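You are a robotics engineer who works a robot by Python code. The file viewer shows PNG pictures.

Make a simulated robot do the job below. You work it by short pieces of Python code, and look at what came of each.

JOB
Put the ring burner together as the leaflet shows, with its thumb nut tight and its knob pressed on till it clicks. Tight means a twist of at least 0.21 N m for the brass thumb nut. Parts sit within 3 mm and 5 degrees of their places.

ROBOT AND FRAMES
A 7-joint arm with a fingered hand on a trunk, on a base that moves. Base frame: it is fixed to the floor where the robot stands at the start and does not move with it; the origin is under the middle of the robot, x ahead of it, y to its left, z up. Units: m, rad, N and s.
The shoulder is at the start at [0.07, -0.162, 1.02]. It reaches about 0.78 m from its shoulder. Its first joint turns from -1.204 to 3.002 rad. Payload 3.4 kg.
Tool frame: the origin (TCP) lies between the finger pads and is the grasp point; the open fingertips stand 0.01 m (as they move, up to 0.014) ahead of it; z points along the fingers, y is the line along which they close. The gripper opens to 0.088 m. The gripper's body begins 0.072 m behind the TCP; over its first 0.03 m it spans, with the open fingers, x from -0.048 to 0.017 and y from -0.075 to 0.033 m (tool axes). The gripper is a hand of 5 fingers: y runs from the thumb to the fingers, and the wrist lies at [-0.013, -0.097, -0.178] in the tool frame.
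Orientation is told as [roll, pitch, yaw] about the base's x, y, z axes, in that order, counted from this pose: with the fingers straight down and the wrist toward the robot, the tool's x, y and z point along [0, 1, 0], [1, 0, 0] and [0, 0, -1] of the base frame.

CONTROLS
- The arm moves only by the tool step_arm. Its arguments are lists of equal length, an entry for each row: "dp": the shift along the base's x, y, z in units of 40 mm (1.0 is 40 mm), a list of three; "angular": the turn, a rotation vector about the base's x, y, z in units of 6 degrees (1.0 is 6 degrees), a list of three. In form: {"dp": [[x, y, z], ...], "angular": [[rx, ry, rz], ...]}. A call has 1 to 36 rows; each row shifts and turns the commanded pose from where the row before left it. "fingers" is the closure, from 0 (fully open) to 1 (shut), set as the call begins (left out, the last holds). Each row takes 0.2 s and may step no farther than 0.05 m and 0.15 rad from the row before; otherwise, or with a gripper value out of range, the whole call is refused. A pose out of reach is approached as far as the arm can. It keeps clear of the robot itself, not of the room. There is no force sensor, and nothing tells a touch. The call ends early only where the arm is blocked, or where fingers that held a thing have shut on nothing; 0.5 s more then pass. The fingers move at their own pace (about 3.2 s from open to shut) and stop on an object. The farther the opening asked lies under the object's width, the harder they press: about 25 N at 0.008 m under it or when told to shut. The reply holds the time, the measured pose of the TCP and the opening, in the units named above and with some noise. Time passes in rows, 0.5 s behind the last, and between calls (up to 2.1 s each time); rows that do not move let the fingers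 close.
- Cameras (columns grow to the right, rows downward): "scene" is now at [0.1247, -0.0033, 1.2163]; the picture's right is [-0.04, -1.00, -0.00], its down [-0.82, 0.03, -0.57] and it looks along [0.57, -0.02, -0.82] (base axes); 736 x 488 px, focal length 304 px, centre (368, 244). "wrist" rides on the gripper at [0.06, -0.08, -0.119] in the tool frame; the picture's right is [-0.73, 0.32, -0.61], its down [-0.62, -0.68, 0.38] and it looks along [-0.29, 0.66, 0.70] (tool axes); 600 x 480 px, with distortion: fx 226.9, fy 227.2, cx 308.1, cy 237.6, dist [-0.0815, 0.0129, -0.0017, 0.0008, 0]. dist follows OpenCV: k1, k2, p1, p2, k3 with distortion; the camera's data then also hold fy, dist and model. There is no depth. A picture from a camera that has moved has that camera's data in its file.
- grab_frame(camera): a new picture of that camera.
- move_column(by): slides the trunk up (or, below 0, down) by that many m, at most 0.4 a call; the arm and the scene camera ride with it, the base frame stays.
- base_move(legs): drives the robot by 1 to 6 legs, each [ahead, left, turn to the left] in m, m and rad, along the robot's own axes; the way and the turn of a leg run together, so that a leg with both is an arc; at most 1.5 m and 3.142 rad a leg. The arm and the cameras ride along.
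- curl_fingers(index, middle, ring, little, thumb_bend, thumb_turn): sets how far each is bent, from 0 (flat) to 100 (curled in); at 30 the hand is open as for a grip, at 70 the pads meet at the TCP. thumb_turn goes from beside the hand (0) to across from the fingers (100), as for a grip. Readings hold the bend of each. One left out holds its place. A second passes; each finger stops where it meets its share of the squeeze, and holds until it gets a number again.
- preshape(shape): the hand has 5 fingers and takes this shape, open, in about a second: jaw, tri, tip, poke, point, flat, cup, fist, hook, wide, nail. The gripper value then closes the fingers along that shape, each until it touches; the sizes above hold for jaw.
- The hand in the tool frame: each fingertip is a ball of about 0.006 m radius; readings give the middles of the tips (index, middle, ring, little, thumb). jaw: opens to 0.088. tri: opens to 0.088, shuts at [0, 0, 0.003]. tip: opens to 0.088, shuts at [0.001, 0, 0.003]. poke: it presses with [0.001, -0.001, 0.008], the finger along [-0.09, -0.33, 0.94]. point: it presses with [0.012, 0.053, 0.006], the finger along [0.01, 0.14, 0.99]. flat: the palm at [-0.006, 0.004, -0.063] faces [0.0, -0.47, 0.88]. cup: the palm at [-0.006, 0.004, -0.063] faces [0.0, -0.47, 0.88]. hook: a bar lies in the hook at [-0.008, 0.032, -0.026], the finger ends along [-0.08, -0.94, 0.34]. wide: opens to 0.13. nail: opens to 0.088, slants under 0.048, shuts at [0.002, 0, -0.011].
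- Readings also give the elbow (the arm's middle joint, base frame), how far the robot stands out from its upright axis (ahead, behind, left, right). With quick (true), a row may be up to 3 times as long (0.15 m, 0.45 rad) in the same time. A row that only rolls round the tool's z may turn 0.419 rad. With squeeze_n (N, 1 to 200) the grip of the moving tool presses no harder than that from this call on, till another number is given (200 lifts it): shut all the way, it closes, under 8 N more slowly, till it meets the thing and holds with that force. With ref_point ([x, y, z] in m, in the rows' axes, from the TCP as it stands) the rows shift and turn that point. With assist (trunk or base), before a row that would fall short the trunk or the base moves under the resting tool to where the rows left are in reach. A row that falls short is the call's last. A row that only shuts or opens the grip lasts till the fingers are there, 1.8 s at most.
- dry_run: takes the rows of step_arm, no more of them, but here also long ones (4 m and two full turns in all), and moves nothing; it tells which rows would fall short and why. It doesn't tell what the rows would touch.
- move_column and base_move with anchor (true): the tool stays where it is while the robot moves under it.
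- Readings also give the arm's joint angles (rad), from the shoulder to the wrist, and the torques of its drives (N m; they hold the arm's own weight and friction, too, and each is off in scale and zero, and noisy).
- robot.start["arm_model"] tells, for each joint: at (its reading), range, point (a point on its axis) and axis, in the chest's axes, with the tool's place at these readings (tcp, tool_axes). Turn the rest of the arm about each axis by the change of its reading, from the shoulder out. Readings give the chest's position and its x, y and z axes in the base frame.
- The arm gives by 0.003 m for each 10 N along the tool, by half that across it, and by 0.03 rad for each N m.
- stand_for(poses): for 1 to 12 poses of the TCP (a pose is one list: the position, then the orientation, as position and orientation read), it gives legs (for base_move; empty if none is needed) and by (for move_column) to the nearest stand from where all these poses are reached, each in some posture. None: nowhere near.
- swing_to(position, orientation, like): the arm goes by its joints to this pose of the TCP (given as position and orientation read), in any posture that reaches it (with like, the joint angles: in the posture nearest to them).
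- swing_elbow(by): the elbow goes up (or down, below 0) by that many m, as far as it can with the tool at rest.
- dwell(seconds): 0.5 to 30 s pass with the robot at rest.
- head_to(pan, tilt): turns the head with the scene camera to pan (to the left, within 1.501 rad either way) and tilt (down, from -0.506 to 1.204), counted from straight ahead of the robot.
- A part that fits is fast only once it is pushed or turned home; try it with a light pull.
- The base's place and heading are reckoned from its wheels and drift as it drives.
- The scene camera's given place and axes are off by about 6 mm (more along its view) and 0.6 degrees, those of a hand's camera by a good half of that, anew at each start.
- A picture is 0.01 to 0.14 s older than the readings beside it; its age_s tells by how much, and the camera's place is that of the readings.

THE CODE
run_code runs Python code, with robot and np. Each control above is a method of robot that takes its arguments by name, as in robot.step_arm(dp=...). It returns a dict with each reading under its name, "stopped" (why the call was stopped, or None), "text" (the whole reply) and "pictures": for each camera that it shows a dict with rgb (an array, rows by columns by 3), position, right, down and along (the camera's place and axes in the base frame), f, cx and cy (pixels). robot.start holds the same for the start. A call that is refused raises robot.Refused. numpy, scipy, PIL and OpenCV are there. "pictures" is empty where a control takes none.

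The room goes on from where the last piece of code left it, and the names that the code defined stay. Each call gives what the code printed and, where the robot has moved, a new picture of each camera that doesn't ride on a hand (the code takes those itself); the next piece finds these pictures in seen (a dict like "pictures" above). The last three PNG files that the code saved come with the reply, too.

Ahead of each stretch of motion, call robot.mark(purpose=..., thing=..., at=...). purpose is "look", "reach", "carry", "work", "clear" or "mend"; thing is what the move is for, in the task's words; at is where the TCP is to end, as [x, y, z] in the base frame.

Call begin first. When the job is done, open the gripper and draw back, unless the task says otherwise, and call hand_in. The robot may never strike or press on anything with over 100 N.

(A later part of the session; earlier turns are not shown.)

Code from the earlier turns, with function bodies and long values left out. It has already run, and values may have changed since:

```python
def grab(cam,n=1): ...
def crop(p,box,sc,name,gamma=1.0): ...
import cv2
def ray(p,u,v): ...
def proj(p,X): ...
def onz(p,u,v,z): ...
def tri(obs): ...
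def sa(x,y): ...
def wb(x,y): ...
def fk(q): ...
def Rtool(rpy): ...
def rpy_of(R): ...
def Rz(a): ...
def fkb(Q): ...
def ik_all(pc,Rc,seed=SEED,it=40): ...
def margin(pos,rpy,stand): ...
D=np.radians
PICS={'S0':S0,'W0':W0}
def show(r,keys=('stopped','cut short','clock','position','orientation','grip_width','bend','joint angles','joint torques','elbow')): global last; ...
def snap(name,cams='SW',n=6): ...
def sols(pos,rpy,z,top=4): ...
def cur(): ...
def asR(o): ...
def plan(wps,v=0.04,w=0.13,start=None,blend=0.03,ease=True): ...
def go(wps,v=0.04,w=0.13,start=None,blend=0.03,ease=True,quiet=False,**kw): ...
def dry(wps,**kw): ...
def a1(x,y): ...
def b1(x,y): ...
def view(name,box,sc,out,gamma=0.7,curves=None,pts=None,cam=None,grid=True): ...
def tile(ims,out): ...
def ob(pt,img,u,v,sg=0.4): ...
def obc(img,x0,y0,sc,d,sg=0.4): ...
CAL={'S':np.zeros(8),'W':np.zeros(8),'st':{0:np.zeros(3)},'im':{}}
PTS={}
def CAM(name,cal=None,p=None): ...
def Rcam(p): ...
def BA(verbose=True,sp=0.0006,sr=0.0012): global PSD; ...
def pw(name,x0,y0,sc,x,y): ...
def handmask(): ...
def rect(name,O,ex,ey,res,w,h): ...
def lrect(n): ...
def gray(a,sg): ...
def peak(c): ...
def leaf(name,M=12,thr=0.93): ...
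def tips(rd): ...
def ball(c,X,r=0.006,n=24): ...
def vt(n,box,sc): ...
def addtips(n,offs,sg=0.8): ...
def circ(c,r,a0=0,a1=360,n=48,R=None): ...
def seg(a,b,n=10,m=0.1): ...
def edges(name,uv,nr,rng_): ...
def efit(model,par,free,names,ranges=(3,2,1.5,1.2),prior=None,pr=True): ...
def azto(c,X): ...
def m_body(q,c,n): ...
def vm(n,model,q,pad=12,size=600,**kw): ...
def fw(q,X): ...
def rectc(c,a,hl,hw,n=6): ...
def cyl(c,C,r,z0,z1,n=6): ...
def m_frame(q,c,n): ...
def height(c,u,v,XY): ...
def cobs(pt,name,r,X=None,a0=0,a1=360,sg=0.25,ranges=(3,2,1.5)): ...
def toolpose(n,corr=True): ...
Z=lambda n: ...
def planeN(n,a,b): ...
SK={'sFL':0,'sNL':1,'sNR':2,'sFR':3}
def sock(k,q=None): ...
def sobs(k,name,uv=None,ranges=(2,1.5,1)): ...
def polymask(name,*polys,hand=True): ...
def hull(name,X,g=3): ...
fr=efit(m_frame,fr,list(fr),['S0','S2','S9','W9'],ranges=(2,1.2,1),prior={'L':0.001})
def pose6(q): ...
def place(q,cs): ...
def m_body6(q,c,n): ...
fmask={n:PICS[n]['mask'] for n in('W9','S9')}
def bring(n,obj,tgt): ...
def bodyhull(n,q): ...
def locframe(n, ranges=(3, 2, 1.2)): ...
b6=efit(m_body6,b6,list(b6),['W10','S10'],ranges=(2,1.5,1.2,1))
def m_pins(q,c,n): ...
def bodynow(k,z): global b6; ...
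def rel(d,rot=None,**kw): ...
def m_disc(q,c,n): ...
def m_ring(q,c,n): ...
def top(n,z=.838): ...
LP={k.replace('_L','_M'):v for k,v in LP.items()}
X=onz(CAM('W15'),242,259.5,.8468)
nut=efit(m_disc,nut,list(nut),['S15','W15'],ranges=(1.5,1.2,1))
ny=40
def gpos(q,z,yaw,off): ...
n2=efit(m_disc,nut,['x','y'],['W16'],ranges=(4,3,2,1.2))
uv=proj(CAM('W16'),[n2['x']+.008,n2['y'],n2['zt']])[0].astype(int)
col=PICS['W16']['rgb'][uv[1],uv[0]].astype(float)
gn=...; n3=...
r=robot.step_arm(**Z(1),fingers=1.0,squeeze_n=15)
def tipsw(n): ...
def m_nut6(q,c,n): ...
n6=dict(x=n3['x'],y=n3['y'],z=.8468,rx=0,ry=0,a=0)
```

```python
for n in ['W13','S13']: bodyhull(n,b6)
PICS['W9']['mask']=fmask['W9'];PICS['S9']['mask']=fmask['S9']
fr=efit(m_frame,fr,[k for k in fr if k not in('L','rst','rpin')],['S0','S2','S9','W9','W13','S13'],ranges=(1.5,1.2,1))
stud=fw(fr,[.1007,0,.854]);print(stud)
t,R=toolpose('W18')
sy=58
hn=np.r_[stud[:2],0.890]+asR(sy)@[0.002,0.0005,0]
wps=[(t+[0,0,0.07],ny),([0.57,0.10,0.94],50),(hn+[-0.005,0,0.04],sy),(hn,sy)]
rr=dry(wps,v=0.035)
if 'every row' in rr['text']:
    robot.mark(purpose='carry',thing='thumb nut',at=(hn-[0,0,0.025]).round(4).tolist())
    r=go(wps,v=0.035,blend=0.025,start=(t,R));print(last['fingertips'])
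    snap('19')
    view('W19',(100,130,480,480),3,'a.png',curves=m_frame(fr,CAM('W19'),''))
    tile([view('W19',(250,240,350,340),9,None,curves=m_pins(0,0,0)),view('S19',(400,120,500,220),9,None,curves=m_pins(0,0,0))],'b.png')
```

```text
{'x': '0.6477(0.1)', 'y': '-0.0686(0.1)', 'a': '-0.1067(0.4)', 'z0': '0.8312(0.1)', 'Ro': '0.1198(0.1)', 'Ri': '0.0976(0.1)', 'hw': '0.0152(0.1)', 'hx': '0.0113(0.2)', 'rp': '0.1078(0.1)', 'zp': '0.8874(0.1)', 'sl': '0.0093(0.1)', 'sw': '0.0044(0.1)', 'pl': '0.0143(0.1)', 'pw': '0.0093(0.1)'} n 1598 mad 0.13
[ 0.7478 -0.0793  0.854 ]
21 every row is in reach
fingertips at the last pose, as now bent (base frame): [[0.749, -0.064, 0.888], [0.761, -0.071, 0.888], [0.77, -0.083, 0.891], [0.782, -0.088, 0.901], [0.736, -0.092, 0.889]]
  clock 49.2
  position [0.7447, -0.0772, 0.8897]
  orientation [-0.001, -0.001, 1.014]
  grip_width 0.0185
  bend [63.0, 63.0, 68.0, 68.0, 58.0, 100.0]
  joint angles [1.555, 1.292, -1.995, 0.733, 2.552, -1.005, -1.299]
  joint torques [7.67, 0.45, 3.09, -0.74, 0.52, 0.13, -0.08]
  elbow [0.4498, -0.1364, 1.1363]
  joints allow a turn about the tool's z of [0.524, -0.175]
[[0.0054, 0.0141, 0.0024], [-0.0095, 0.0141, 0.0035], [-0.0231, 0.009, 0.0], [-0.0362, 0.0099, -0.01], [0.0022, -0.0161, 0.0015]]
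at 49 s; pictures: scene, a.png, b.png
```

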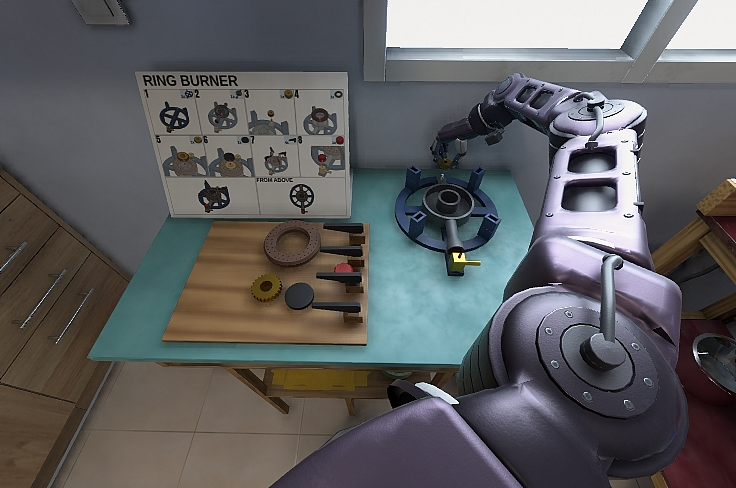

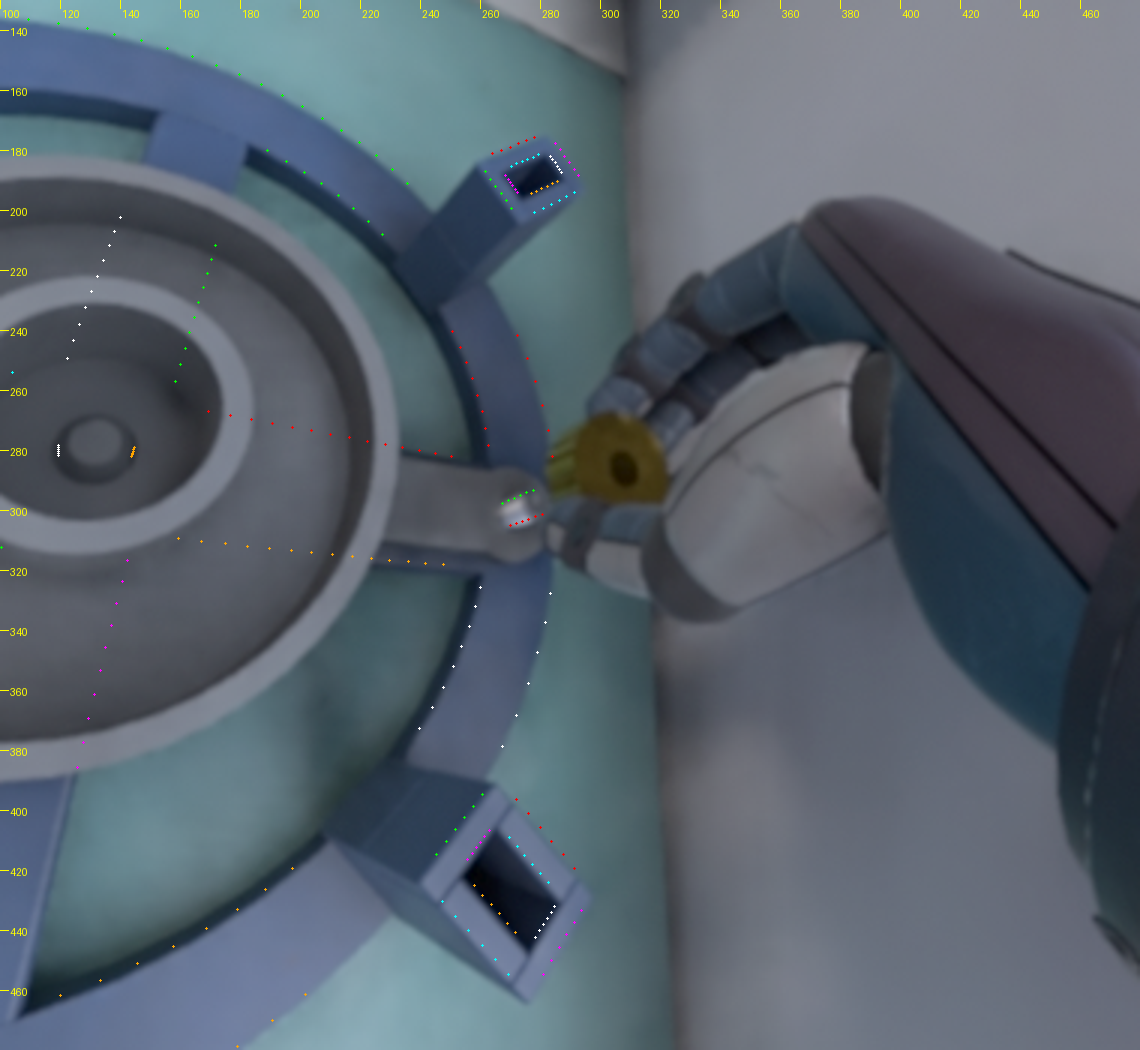

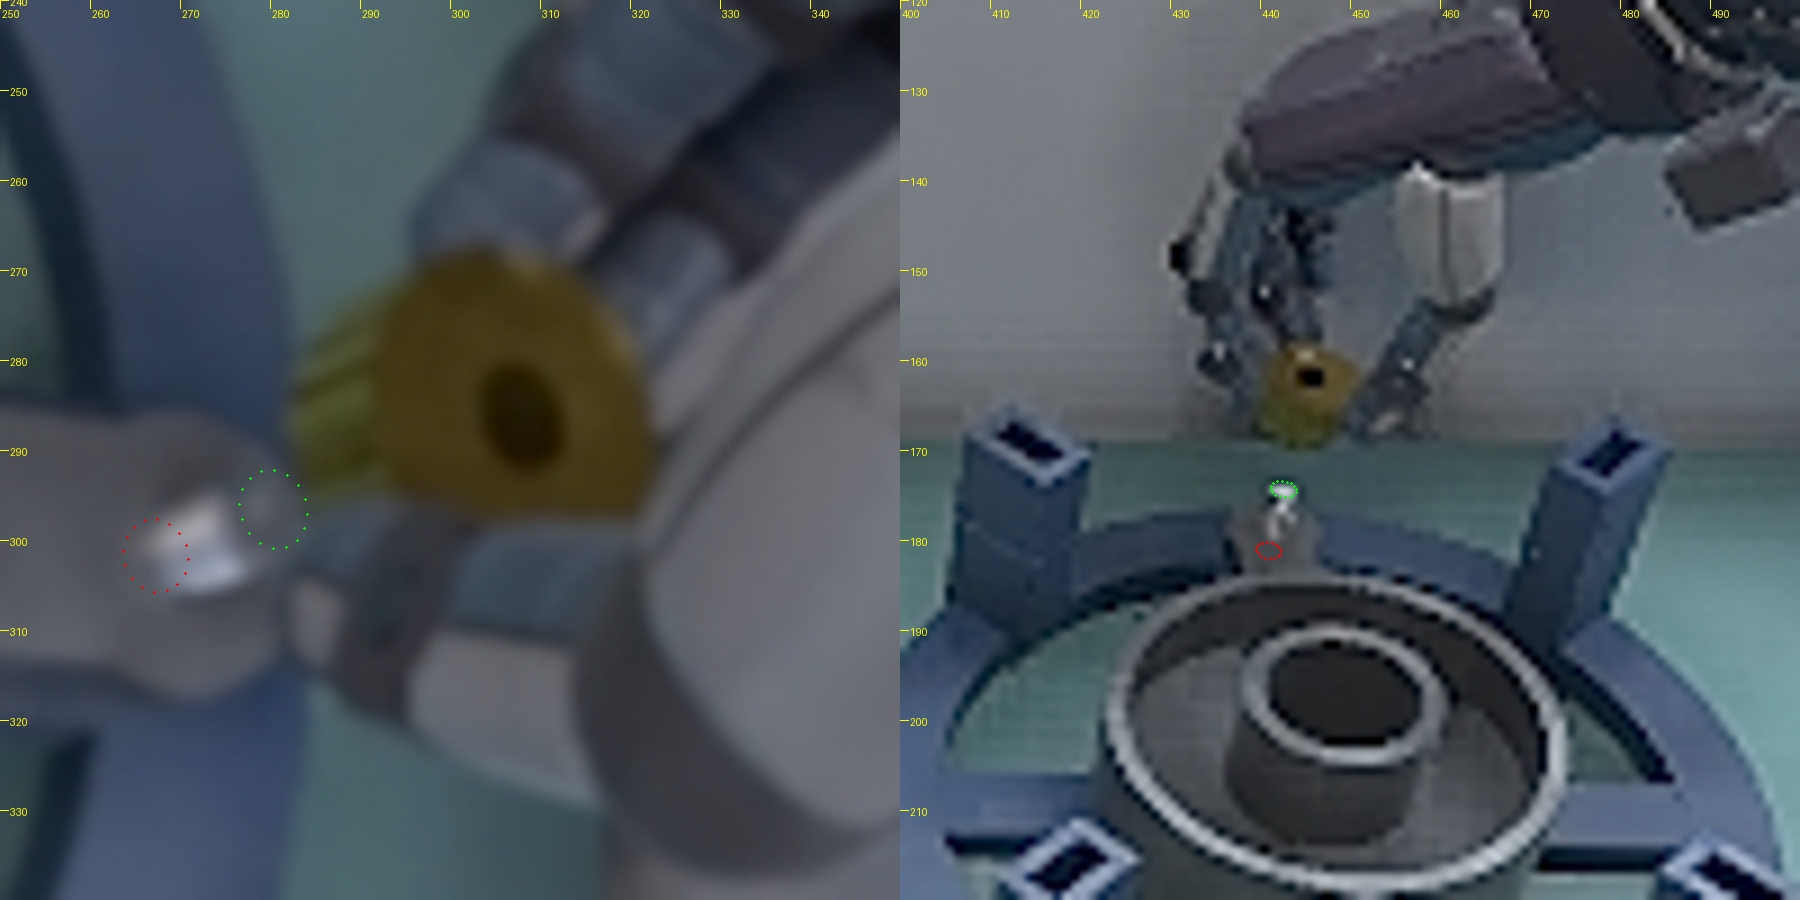

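```python
def ptsmask(n,*extra):
    bodyhull(n,b6)
    for P in extra: cv2.fillPoly(PICS[n]['mask'],[np.array(P,np.int32)],0)
for k in ['sFL','sFR']: sobs(k,'W19',None,(3,2,1.5))
for k in SK: sobs(k,'S19',None,(1.5,1))
X=fw(fr,[0,0,.8724])
for n in ['W19','S19','W13']:
    PICS[n].pop('mask',None);cobs('hub2',n,[.0194,.0251],X=X,ranges=(3,2,1.5) if n[0]=='W' else (1.2,1))
leaf('S19');cobs('crown','S19',.0116,ranges=(1.5,1))
BA(False,sp=.0007,sr=.002);print(PTS['hub2'],[PTS[k] for k in SK],CAL['im']['W19'],CAL['im']['S19'])
for n in ['W19','S19','W13']: ptsmask(n)
fr=efit(m_frame,fr,[k for k in fr if k not in('L','rst','rpin')],['S0','S2','S9','W9','W13','S19','W19'],ranges=(1.5,1.2,1))
for n in ['W19','S19','W13']: polymask(n,hand=False)
def m_stud(q,c,n):
    o=cyl(c,[q['x'],q['y']],q['r'],.841,.852,8)
    o.append(circ([q['x'],q['y'],q['zl']],q['rl'],-126,114,30))
    return o
st=dict(x=stud[0],y=stud[1],r=.0035,zl=.8393,rl=.013)
st=efit(m_stud,st,list(st),['W19','S19','W13'],ranges=(2,1.5,1))
tile([vm(n,lambda q,c,n:m_stud(q,c,n)+[circ([q['x'],q['y'],.854],q['r'],n=16)],st,size=500,pad=6) for n in ['W19','S19','W13']],'a.png')
def m_nut6(q,c,n):
    a=azto(c,[q['x'],q['y']])
    if n[0]=='W': return place(q,[circ([0,0,0],.0140,a-235,a-10),circ([0,0,-.0103],.0140,a-80,a-25,14),circ([0,0,0],.0037,n=24)]+cyl(dict(position=c['position']-[q['x'],q['y'],0]),[0,0],.014,-.0103,0)[1:])
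    return place(q,[circ([0,0,0],.0140),circ([0,0,-.0103],.0140,a-75,a+75,24),circ([0,0,0],.004,n=24)])
X=tri([pw('W19',250,240,9,522,418),pw('S19',400,120,9,410,377)]);print(X)
n6=dict(x=X[0][0],y=X[0][1],z=X[0][2],rx=0,ry=0,a=0)
n6=efit(m_nut6,n6,['x','y','z','rx','ry'],['W19','S19'],ranges=(2,1.5,1))
tile([vm(n,m_nut6,n6,size=700,pad=6) for n in ['W19','S19']],'b.png')
t,R=toolpose('W19');print(t,rpy_of(R),'nut in tool',R.T@(pose6(n6)[0]-t))
rr=dry([(t-[0,0,.025],sy),(t-[0,0,.025],-72)])
```

```text
sFL W19 [ 0.7313 -0.002   0.0091  0.0042  0.0145  0.0094]
sFR W19 [ 0.7152 -0.1535  0.0095  0.0045  0.0142  0.0091]
sFL S19 [ 0.7315 -0.001   0.009   0.0043  0.0144  0.0095]
sNL S19 [0.5804 0.0155 0.0095 0.0044 0.0143 0.0094]
sNR S19 [ 0.5641 -0.1363  0.0095  0.0044  0.0141  0.0093]
sFR S19 [ 0.7158 -0.1526  0.0092  0.0041  0.0147  0.0093]
hub2 W19 [ 0.6476 -0.0698  0.0196  0.0249]
hub2 S19 [ 0.6474 -0.0681  0.0195  0.025 ]
hub2 W13 [ 0.6476 -0.0683  0.0193  0.0251]
S19 [('0', 0.99), ('1', 1.0), ('2', 1.0), ('3', 1.0), ('4', 1.0), ('5', 1.0), ('6', 1.0), ('7', 0.99), ('8', 1.0), ('9', 0.99), ('10', 1.0), ('11', 1.0), ('12', 0.99), ('14', 0.99), ('15', 0.99), ('16', 0.99), ('17', 0.99)]
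crown S19 [0.46   0.3221 0.0116]
S [ 0.0005  0.0073 -0.006  -0.0095  0.0027  0.0017 -0.0482 -0.0785] [0.0008 0.0008 0.0006 0.0013 0.0011 0.0011]
W [-0.0007 -0.0024 -0.0018  0.0032  0.0009  0.0064 -0.0788  0.2827] [0.0004 0.0004 0.0005 0.0016 0.0014 0.0013]
st {0: array([0.0012, 0.0023, 0.0093])} rms 0.36 prior rms 0.44
[ 0.648  -0.069   0.8715] [array([ 0.7317, -0.0012,  0.8871]), array([0.5798, 0.0154, 0.8874]), array([ 0.5639, -0.1366,  0.8872]), array([ 0.7156, -0.153 ,  0.8871])] [ 0.0002  0.0004  0.      0.0004 -0.0002  0.0002] [-0.      0.     -0.     -0.      0.0001 -0.0001]
{'x': '0.6478(0.0)', 'y': '-0.0689(0.0)', 'a': '-0.1068(0.3)', 'z0': '0.8310(0.1)', 'Ro': '0.1199(0.1)', 'Ri': '0.0977(0.1)', 'hw': '0.0152(0.1)', 'hx': '0.0114(0.2)', 'rp': '0.1078(0.0)', 'zp': '0.8871(0.1)', 'sl': '0.0092(0.0)', 'sw': '0.0044(0.0)', 'pl': '0.0144(0.1)', 'pw': '0.0093(0.0)'} n 1775 mad 0.13
{'x': '0.7475(0.3)', 'y': '-0.0797(0.1)', 'r': '0.0040(0.1)', 'zl': '0.8394(0.3)', 'rl': '0.0131(0.1)'} n 120 mad 0.2
(array([ 0.7476, -0.0794,  0.8915]), [0.0003, 0.0003])
{'x': '0.7474(0.3)', 'y': '-0.0798(0.1)', 'z': '0.8915(0.3)', 'rx': '0.0206(20.0)', 'ry': '0.0034(14.5)'} n 167 mad 0.21
[ 0.7456 -0.0777  0.8899] [-0.0009 -0.003   1.0143] nut in tool [-0.0027 -0.0008 -0.0016]
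20 every row is in reach
fingertips at the last pose, as now bent (base frame): [[0.756, -0.089, 0.862], [0.743, -0.093, 0.862], [0.728, -0.093, 0.865], [0.716, -0.098, 0.875], [0.744, -0.06, 0.863]]
at 49 s; pictures: scene, a.png, b.png
```

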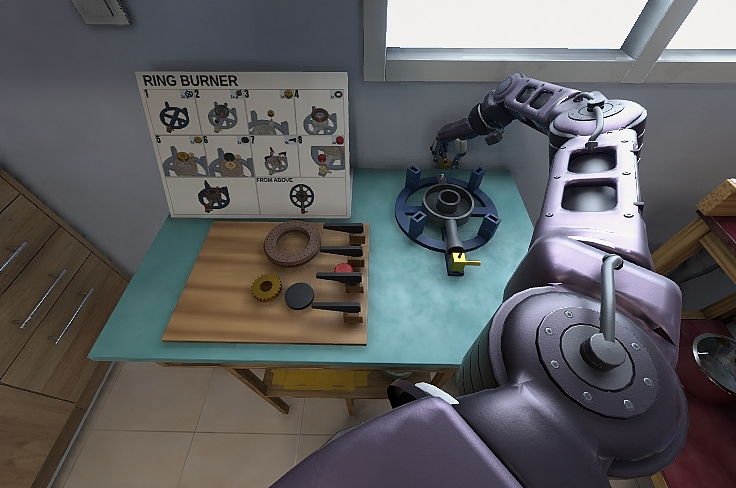

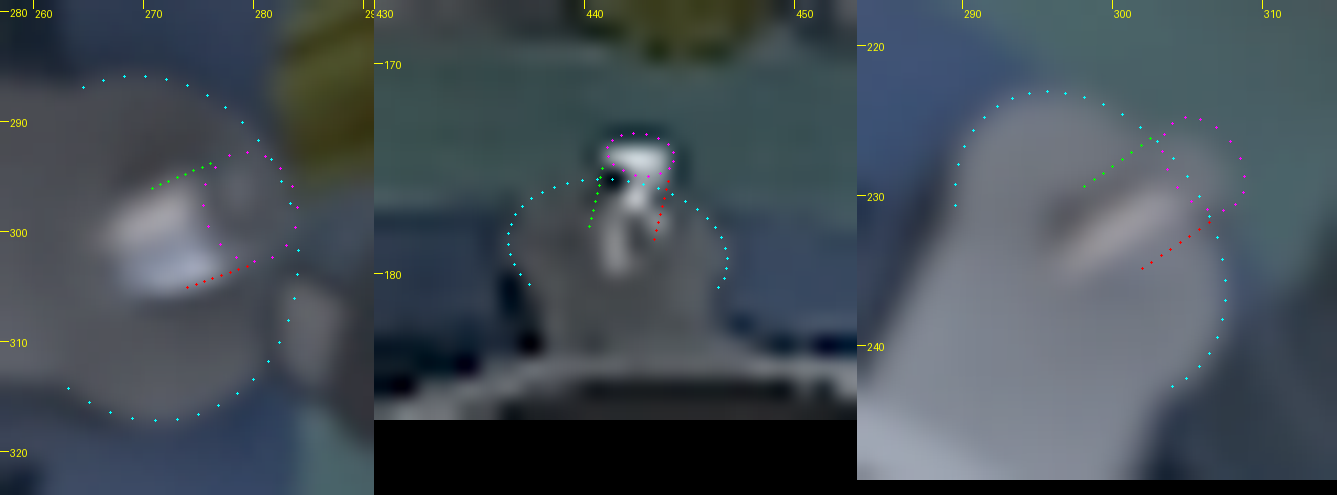

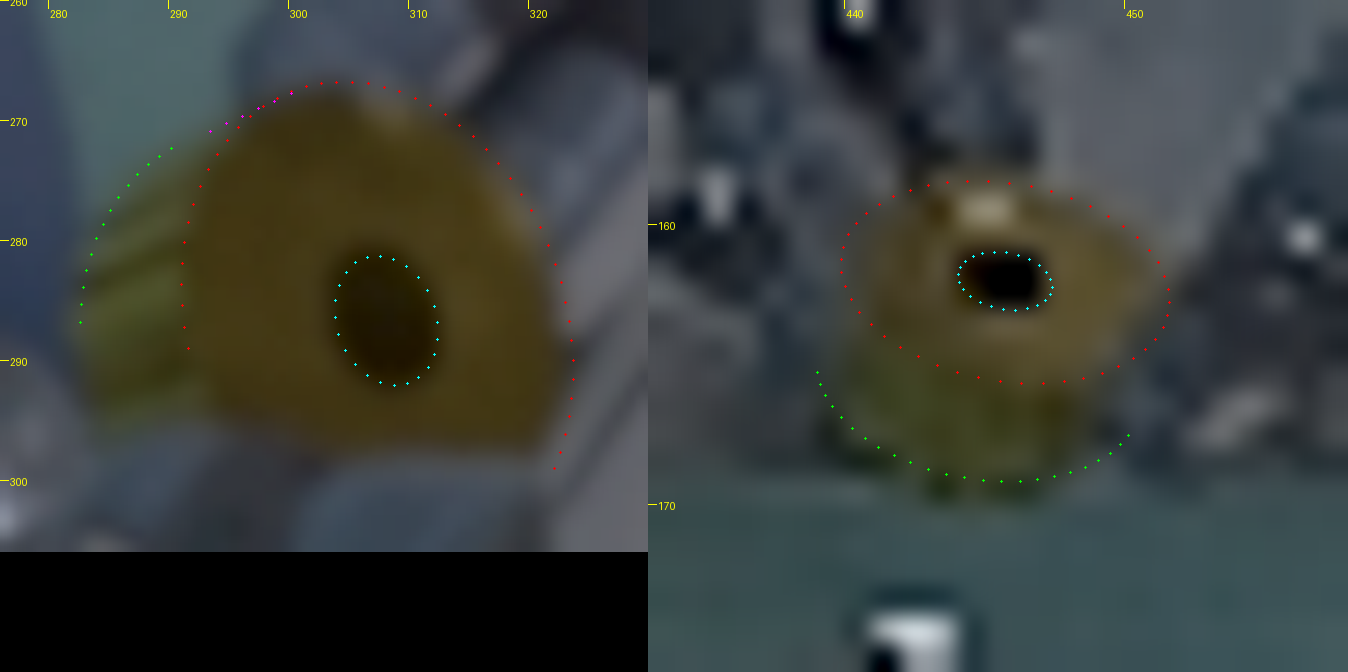

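```python
NT=R.T@(pose6(n6)[0]-t)
SX=np.array([st['x'],st['y']])
def nutnow(k,scene=True,free=('x','y','z','rx','ry')):
    global n6
    snap(k);ns=['W'+k]+(['S'+k] if scene else [])
    for n in ns: bodyhull(n,b6);locframe(n);polymask(n,hand=False)
    t,R=toolpose('W'+k);X=t+R@NT
    n6=efit(m_nut6,dict(x=X[0],y=X[1],z=X[2],rx=0,ry=0,a=0),list(free),ns,ranges=(3,2,1.5,1),prior=dict(x=.002,y=.002,z=.002))
    print('tool',t,rpy_of(R),'nut in tool',R.T@(pose6(n6)[0]-t))
    tile([vm(n,m_nut6,n6,size=700,pad=25) for n in ['W'+k,'S'+k]],'a.png')
r=go([(t-[0,0,.016],None)],v=0.008,start=(t,R),quiet=True,ease=False)
r=rel([0,0,-.0065],v=0.0025,quiet=True,ease=False)
nutnow('20')
```

```text
position [0.7464, -0.0768, 0.8747]
  orientation [-0.001, -0.001, 1.014]
  grip_width 0.0178
  joint torques [7.18, 1.46, 3.08, -0.98, 0.55, 0.06, -0.09]
  joints allow a turn about the tool's z of [0.524, -0.175]
  position [0.7456, -0.0761, 0.8684]
  orientation [-0.001, -0.001, 1.014]
  grip_width 0.0169
  joint torques [7.16, 2.64, 2.99, -0.59, 0.46, 0.16, -0.08]
  joints allow a turn about the tool's z of [0.524, 0.0]
{'x': '0.6487(0.1)', 'y': '-0.0694(0.1)', 'z': '0.8308(0.1)', 'rx': '-0.0005(1.2)', 'ry': '0.0000(1.0)', 'a': '-0.1053(0.7)'} n 177 mad 0.18
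W20 corr [-0.0009  0.0004  0.0002  0.0005 -0.     -0.0015]
{'x': '0.6476(0.6)', 'y': '-0.0688(0.3)', 'z': '0.8314(0.6)', 'rx': '-0.0010(1.8)', 'ry': '0.0003(1.8)', 'a': '-0.1085(1.8)'} n 264 mad 0.09
S20 corr [-0.0003 -0.0015 -0.0004  0.001  -0.0003  0.0017]
{'x': '0.7469(0.3)', 'y': '-0.0799(0.2)', 'z': '0.8688(0.4)', 'rx': '0.0598(19.2)', 'ry': '0.0292(14.2)'} n 175 mad 0.27
tool [ 0.7448 -0.0771  0.8675] [-0.0009 -0.0038  1.0137] nut in tool [-0.0033 -0.0012 -0.0013]
at 51 s; pictures: scene, a.png
```

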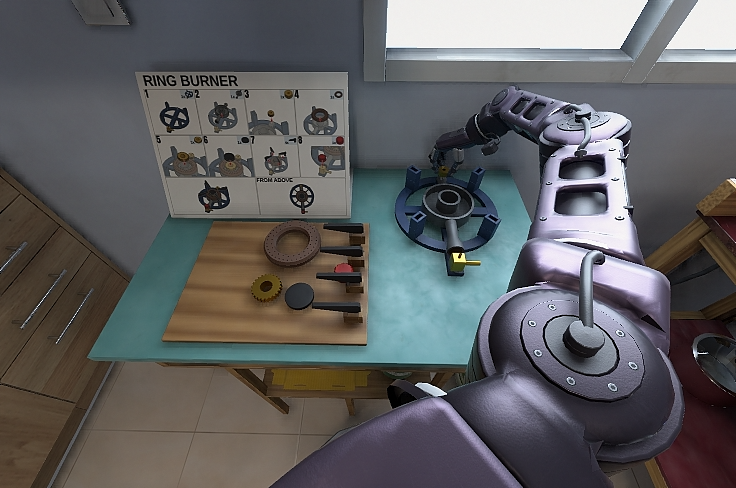

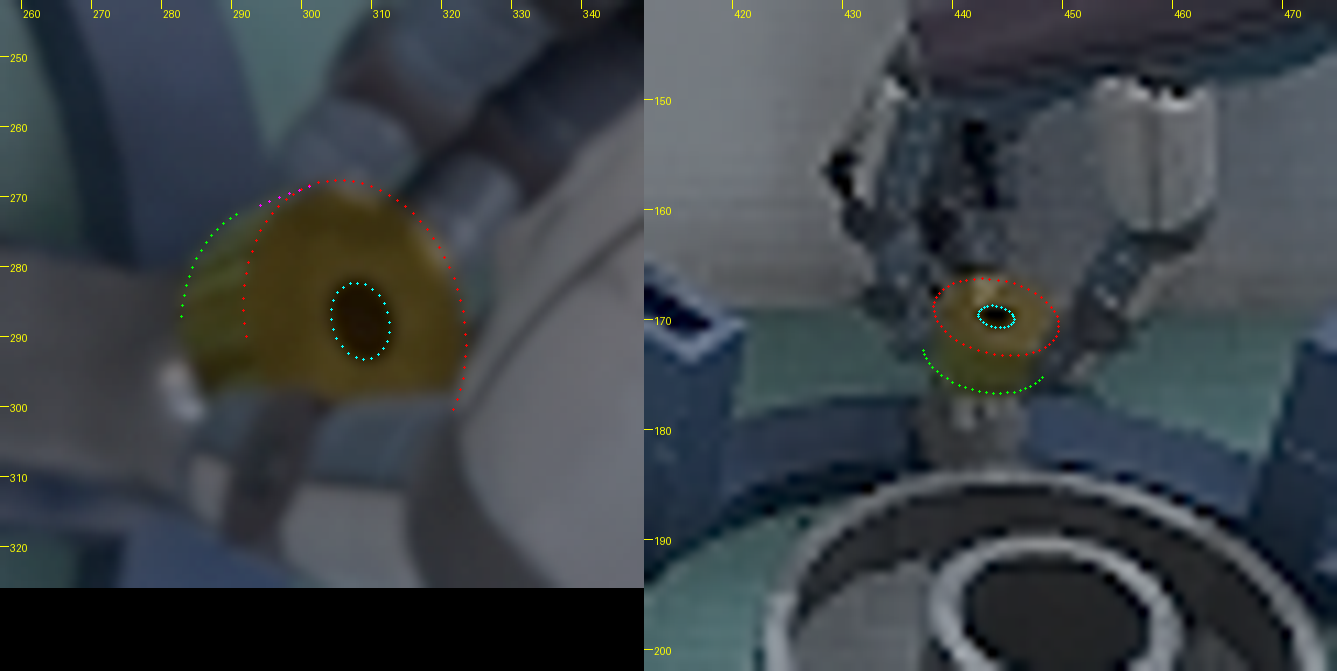

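```python
r=rel([0.0006,-0.0003,-.004],v=0.002,quiet=True,ease=False);print(last['fingertips'])
nutnow('21')
```

```text
position [0.7461, -0.0777, 0.8624]
  orientation [-0.001, -0.001, 1.014]
  grip_width 0.0173
  joint torques [7.43, 2.26, 2.9, -0.82, 0.49, 0.31, -0.09]
  joints allow a turn about the tool's z of [0.524, 0.0]
[[0.0045, 0.0137, 0.0025], [-0.0095, 0.0141, 0.0035], [-0.0231, 0.009, 0.0], [-0.0362, 0.0099, -0.01], [-0.0004, -0.0165, 0.0021]]
code17:25: RuntimeWarning: invalid value encountered in cast
  if m is not None: ok&=m[np.clip(uv[:,1].astype(int),0,H-1),np.clip(uv[:,0].astype(int),0,W-1)]>0
{'x': '0.6488(0.1)', 'y': '-0.0688(0.1)', 'z': '0.8324(0.1)', 'rx': '-0.0011(1.3)', 'ry': '-0.0003(1.1)', 'a': '-0.1079(0.7)'} n 165 mad 0.18
W21 corr [-0.0009 -0.0003 -0.0015  0.0011  0.0003  0.0011]
{'x': '0.6478(0.6)', 'y': '-0.0687(0.3)', 'z': '0.8312(0.6)', 'rx': '-0.0012(1.8)', 'ry': '0.0005(1.9)', 'a': '-0.1081(1.8)'} n 264 mad 0.07
S21 corr [-0.0005 -0.0015 -0.0002  0.0012 -0.0005  0.0013]
{'x': '0.7480(0.3)', 'y': '-0.0801(0.1)', 'z': '0.8643(0.4)', 'rx': '0.0584(20.4)', 'ry': '0.0244(16.5)'} n 167 mad 0.24
tool [ 0.7458 -0.0773  0.8627] [-0.0014 -0.0028  1.0138] nut in tool [-0.0034 -0.0012 -0.0015]
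at 52 s; pictures: scene, a.png
```

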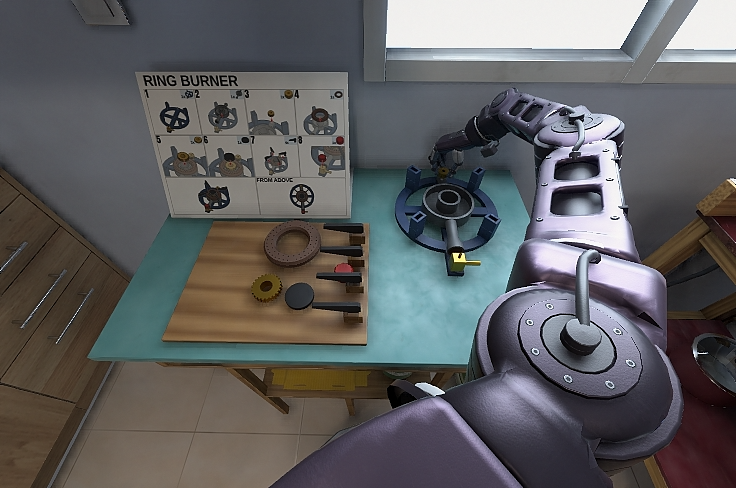

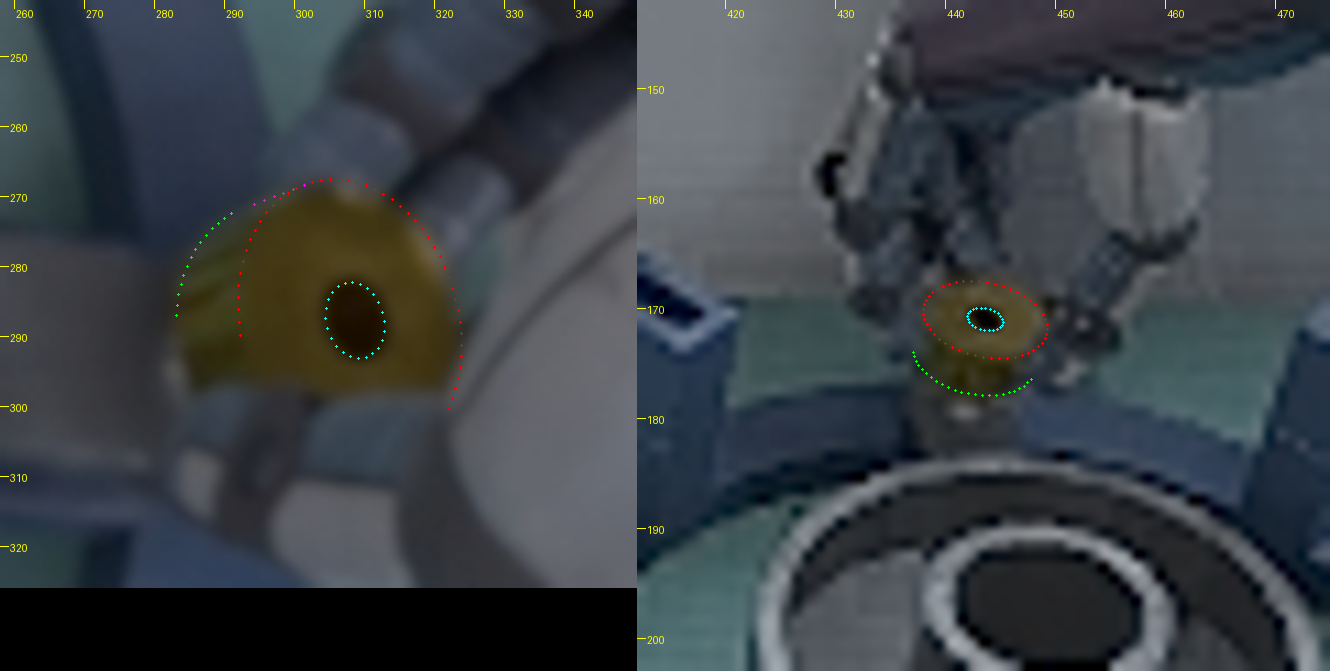

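```python
r=rel([-0.0002,0.0001,-.0045],v=0.0023,quiet=True,ease=False);print(last['fingertips'])
nutnow('22')
```

```text
position [0.7458, -0.0759, 0.8594]
  orientation [-0.003, -0.002, 1.014]
  grip_width 0.0173
  joint torques [7.35, 3.84, 3.24, -1.31, 0.47, 0.51, -0.17]
  joints allow a turn about the tool's z of [0.524, 0.0]
[[0.0045, 0.0137, 0.0025], [-0.0095, 0.0141, 0.0035], [-0.0231, 0.009, 0.0], [-0.0362, 0.0099, -0.01], [0.0016, -0.0168, 0.0025]]
{'x': '0.6489(0.1)', 'y': '-0.0702(0.1)', 'z': '0.8303(0.1)', 'rx': '-0.0020(1.3)', 'ry': '-0.0004(1.1)', 'a': '-0.1068(0.7)'} n 162 mad 0.2
W22 corr [-0.001   0.0009  0.0005  0.002   0.0004  0.    ]
{'x': '0.6478(0.6)', 'y': '-0.0686(0.3)', 'z': '0.8313(0.6)', 'rx': '-0.0013(1.8)', 'ry': '-0.0000(1.8)', 'a': '-0.1077(1.8)'} n 265 mad 0.09
S22 corr [-0.0002 -0.0014 -0.      0.0013  0.      0.0009]
{'x': '0.7469(0.3)', 'y': '-0.0797(0.2)', 'z': '0.8610(0.4)', 'rx': '0.0229(20.2)', 'ry': '-0.0176(17.0)'} n 161 mad 0.25
tool [ 0.7453 -0.077   0.8596] [-0.0012 -0.0032  1.0146] nut in tool [-0.0028 -0.0015 -0.0014]
at 53 s; pictures: scene, a.png
```

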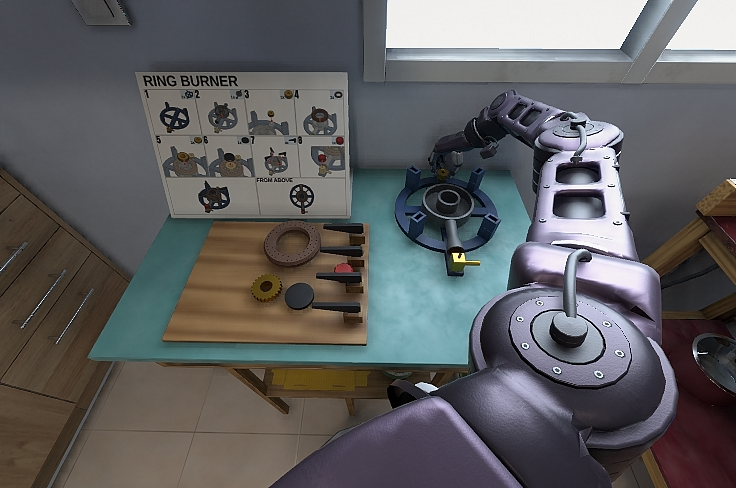

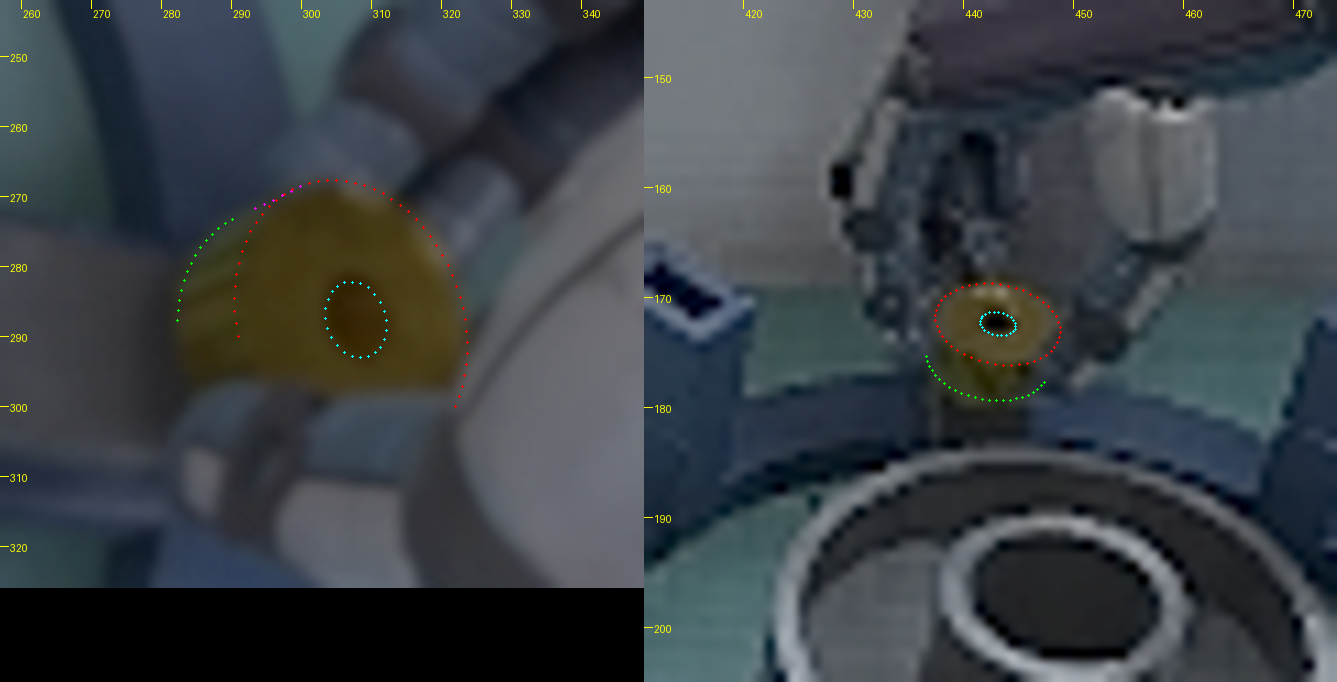

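```python
print('wall',onz(CAM('W19'),100+668/3,130+900/3,.819),onz(CAM('W19'),100+630/3,130+200/3,.819))
def turn(deg,axis_off,dz=0,w=0.14,**kw):
    # turn about the vertical through the point at axis_off (tool frame)
    t,R=cur();C=t+R@np.array(axis_off);n=int(np.ceil(abs(D(deg))/w+(1.0 if abs(deg)>20 else 0)));sp=np.ones(n)
    if abs(deg)>20: sp[0]=sp[-1]=0.5
    f=np.r_[0,np.cumsum(sp)]/sp.sum();P=np.array([C+Rz(D(deg)*x)@(t-C)+[0,0,dz*x] for x in f])
    r=robot.step_arm(dp=(np.diff(P,axis=0)/0.04).round(6).tolist(),angular=[[0,0,float(deg*x/6)] for x in np.diff(f)],**kw)
    show(r,('stopped','cut short','clock','position','orientation','grip_width','joint torques'));return r
NT=np.array([-0.003,-0.0013,-0.0014])
robot.mark(purpose='work',thing='thumb nut',at=[0.7475,-0.0797,0.856])
r=turn(-130,NT,dz=-0.0005);print(last['joint angles'],last['fingertips'])
nutnow('23',scene=False,free=('x','y','z'))
view('W23',(100,130,480,480),3,'b.png',curves=m_frame(fr,CAM('W23'),''))
```

```text
wall [ 0.8031 -0.1919  0.819 ] [0.828  0.0656 0.819 ]
  clock 57.6
  position [0.7497, -0.0785, 0.8599]
  orientation [-0.005, -0.005, -1.257]
  grip_width 0.0173
  joint torques [9.27, 1.67, 2.97, -1.45, -0.76, -0.15, -0.05]
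  joints allow a turn about the tool's z of [0.349, -1.396]
[1.524, 1.089, -1.97, 1.025, 1.14, -1.381, 1.95] [[0.0052, 0.0139, 0.0034], [-0.0095, 0.0141, 0.0035], [-0.0231, 0.009, 0.0], [-0.0362, 0.0099, -0.01], [-0.0004, -0.0178, 0.0016]]
{'x': '0.6483(0.2)', 'y': '-0.0675(0.5)', 'z': '0.8321(0.4)', 'rx': '0.0007(3.3)', 'ry': '0.0006(3.3)', 'a': '-0.1107(5.2)'} n 59 mad 0.19
W23 corr [-0.0009 -0.0008 -0.0011 -0.0007 -0.0006  0.0039]
{'x': '0.7478(0.2)', 'y': '-0.0780(0.7)', 'z': '0.8618(0.8)'} n 85 mad 0.26
tool [ 0.7506 -0.0798  0.8582] [-0.0078 -0.0061 -1.2525] nut in tool [-0.0022 -0.0025 -0.0036]
at 58 s; pictures: scene, a.png, b.png
```

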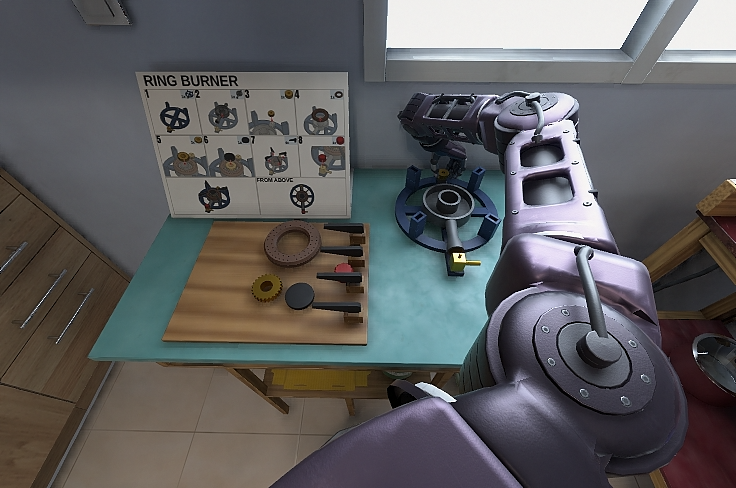

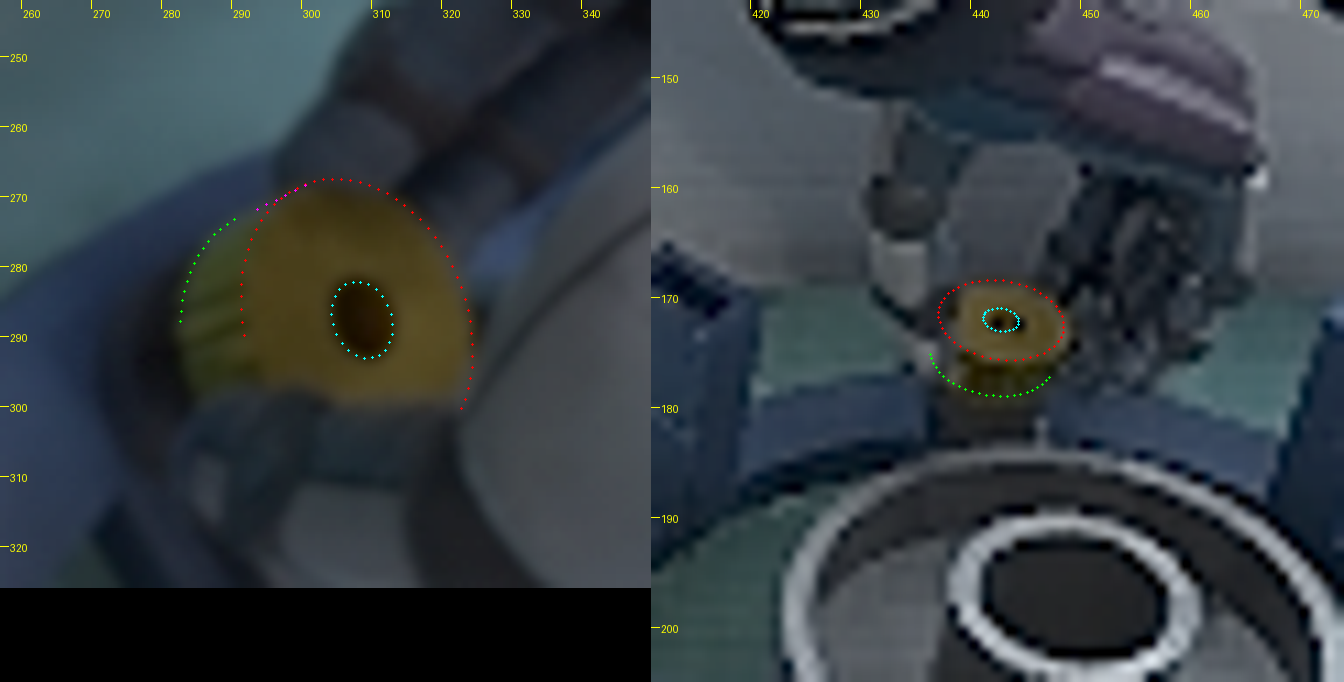

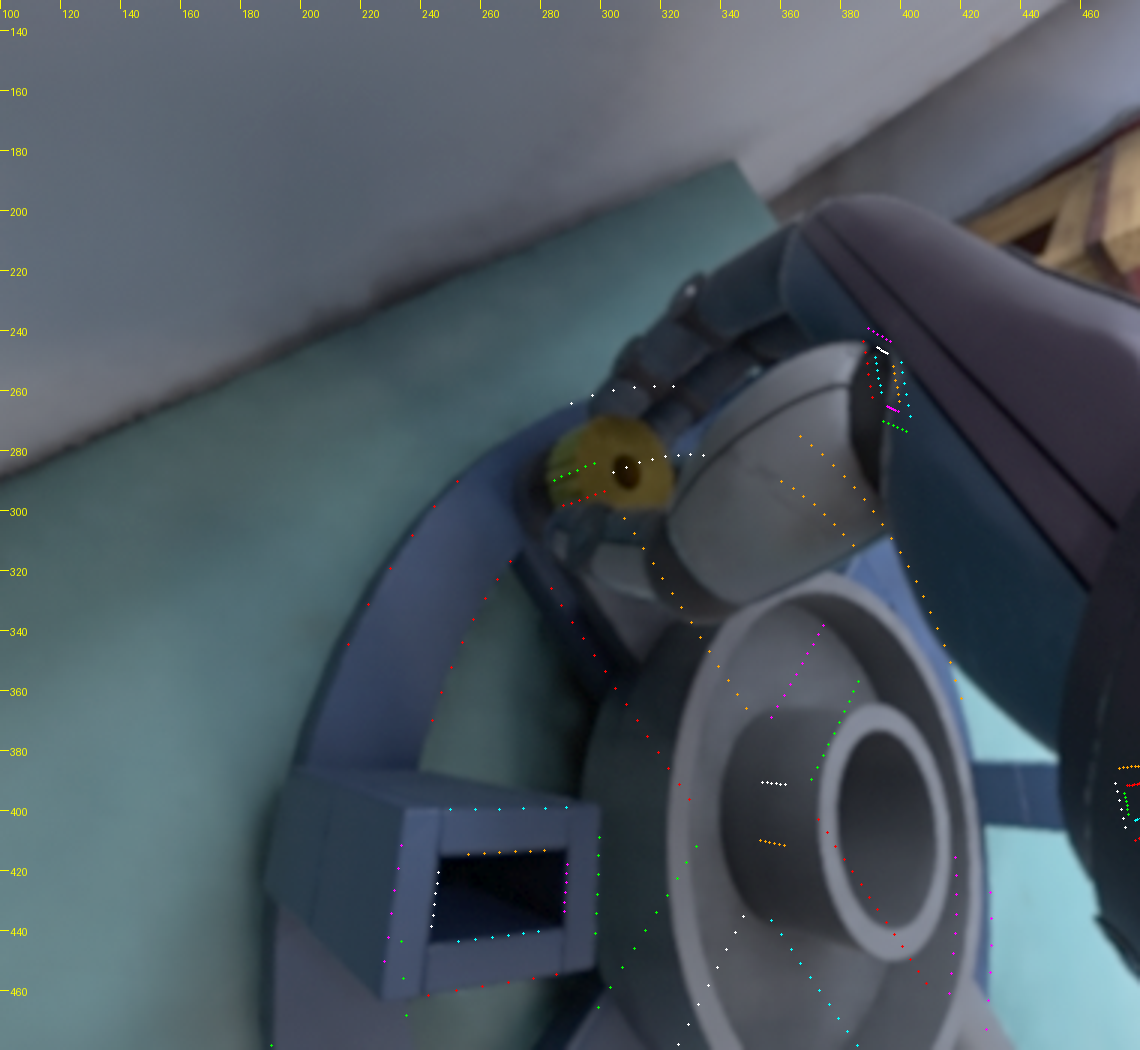

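```python
import warnings;warnings.filterwarnings('ignore')
def nutfree(k,quiet=True):
    global nq
    snap(k);ns=['W'+k,'S'+k]
    import io,contextlib
    with contextlib.redirect_stdout(io.StringIO()):
        for n in ns: bodyhull(n,b6);locframe(n);polymask(n,hand=False)
    nq=efit(m_nut6,dict(x=SX[0],y=SX[1],z=.860,rx=0,ry=0,a=0),['x','y','z'],ns,ranges=(3,2,1.5,1),prior=dict(x=.0002,y=.0002,z=.003))
    t,R=toolpose('W'+k);o=R.T@(pose6(nq)[0]-t);print('tool',t,rpy_of(R),'nut in tool',o);return o
def back(k,deg=130):
    r=robot.step_arm(**Z(1),fingers=0.54);show(r,('grip_width','orientation','joint torques'))
    r=turn(deg,NT,w=0.148);return nutfree(k)
o=back('24')
tile([vm(n,m_nut6,nq,size=700,pad=25) for n in ['W24','S24']],'a.png')
```

```text
orientation [-0.005, -0.005, -1.257]
  grip_width 0.0399
  joint torques [9.62, 0.05, 2.95, -0.6, -0.35, -0.15, -0.08]
  joints allow a turn about the tool's z of [0.349, -1.396]
  clock 62.9
  position [0.7474, -0.0782, 0.8595]
  orientation [-0.007, -0.001, 1.007]
  grip_width 0.0399
  joint torques [6.88, 4.12, 3.07, -0.74, 0.49, 0.08, -0.08]
  joints allow a turn about the tool's z of [0.524, 0.0]
{'x': '0.7467(0.2)', 'y': '-0.0797(0.1)', 'z': '0.8608(0.3)'} n 178 mad 0.13
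tool [ 0.7459 -0.0773  0.8587] [-0.0053 -0.0031  1.005 ] nut in tool [-0.002  -0.0015 -0.0021]
at 63 s; pictures: scene, a.png
```

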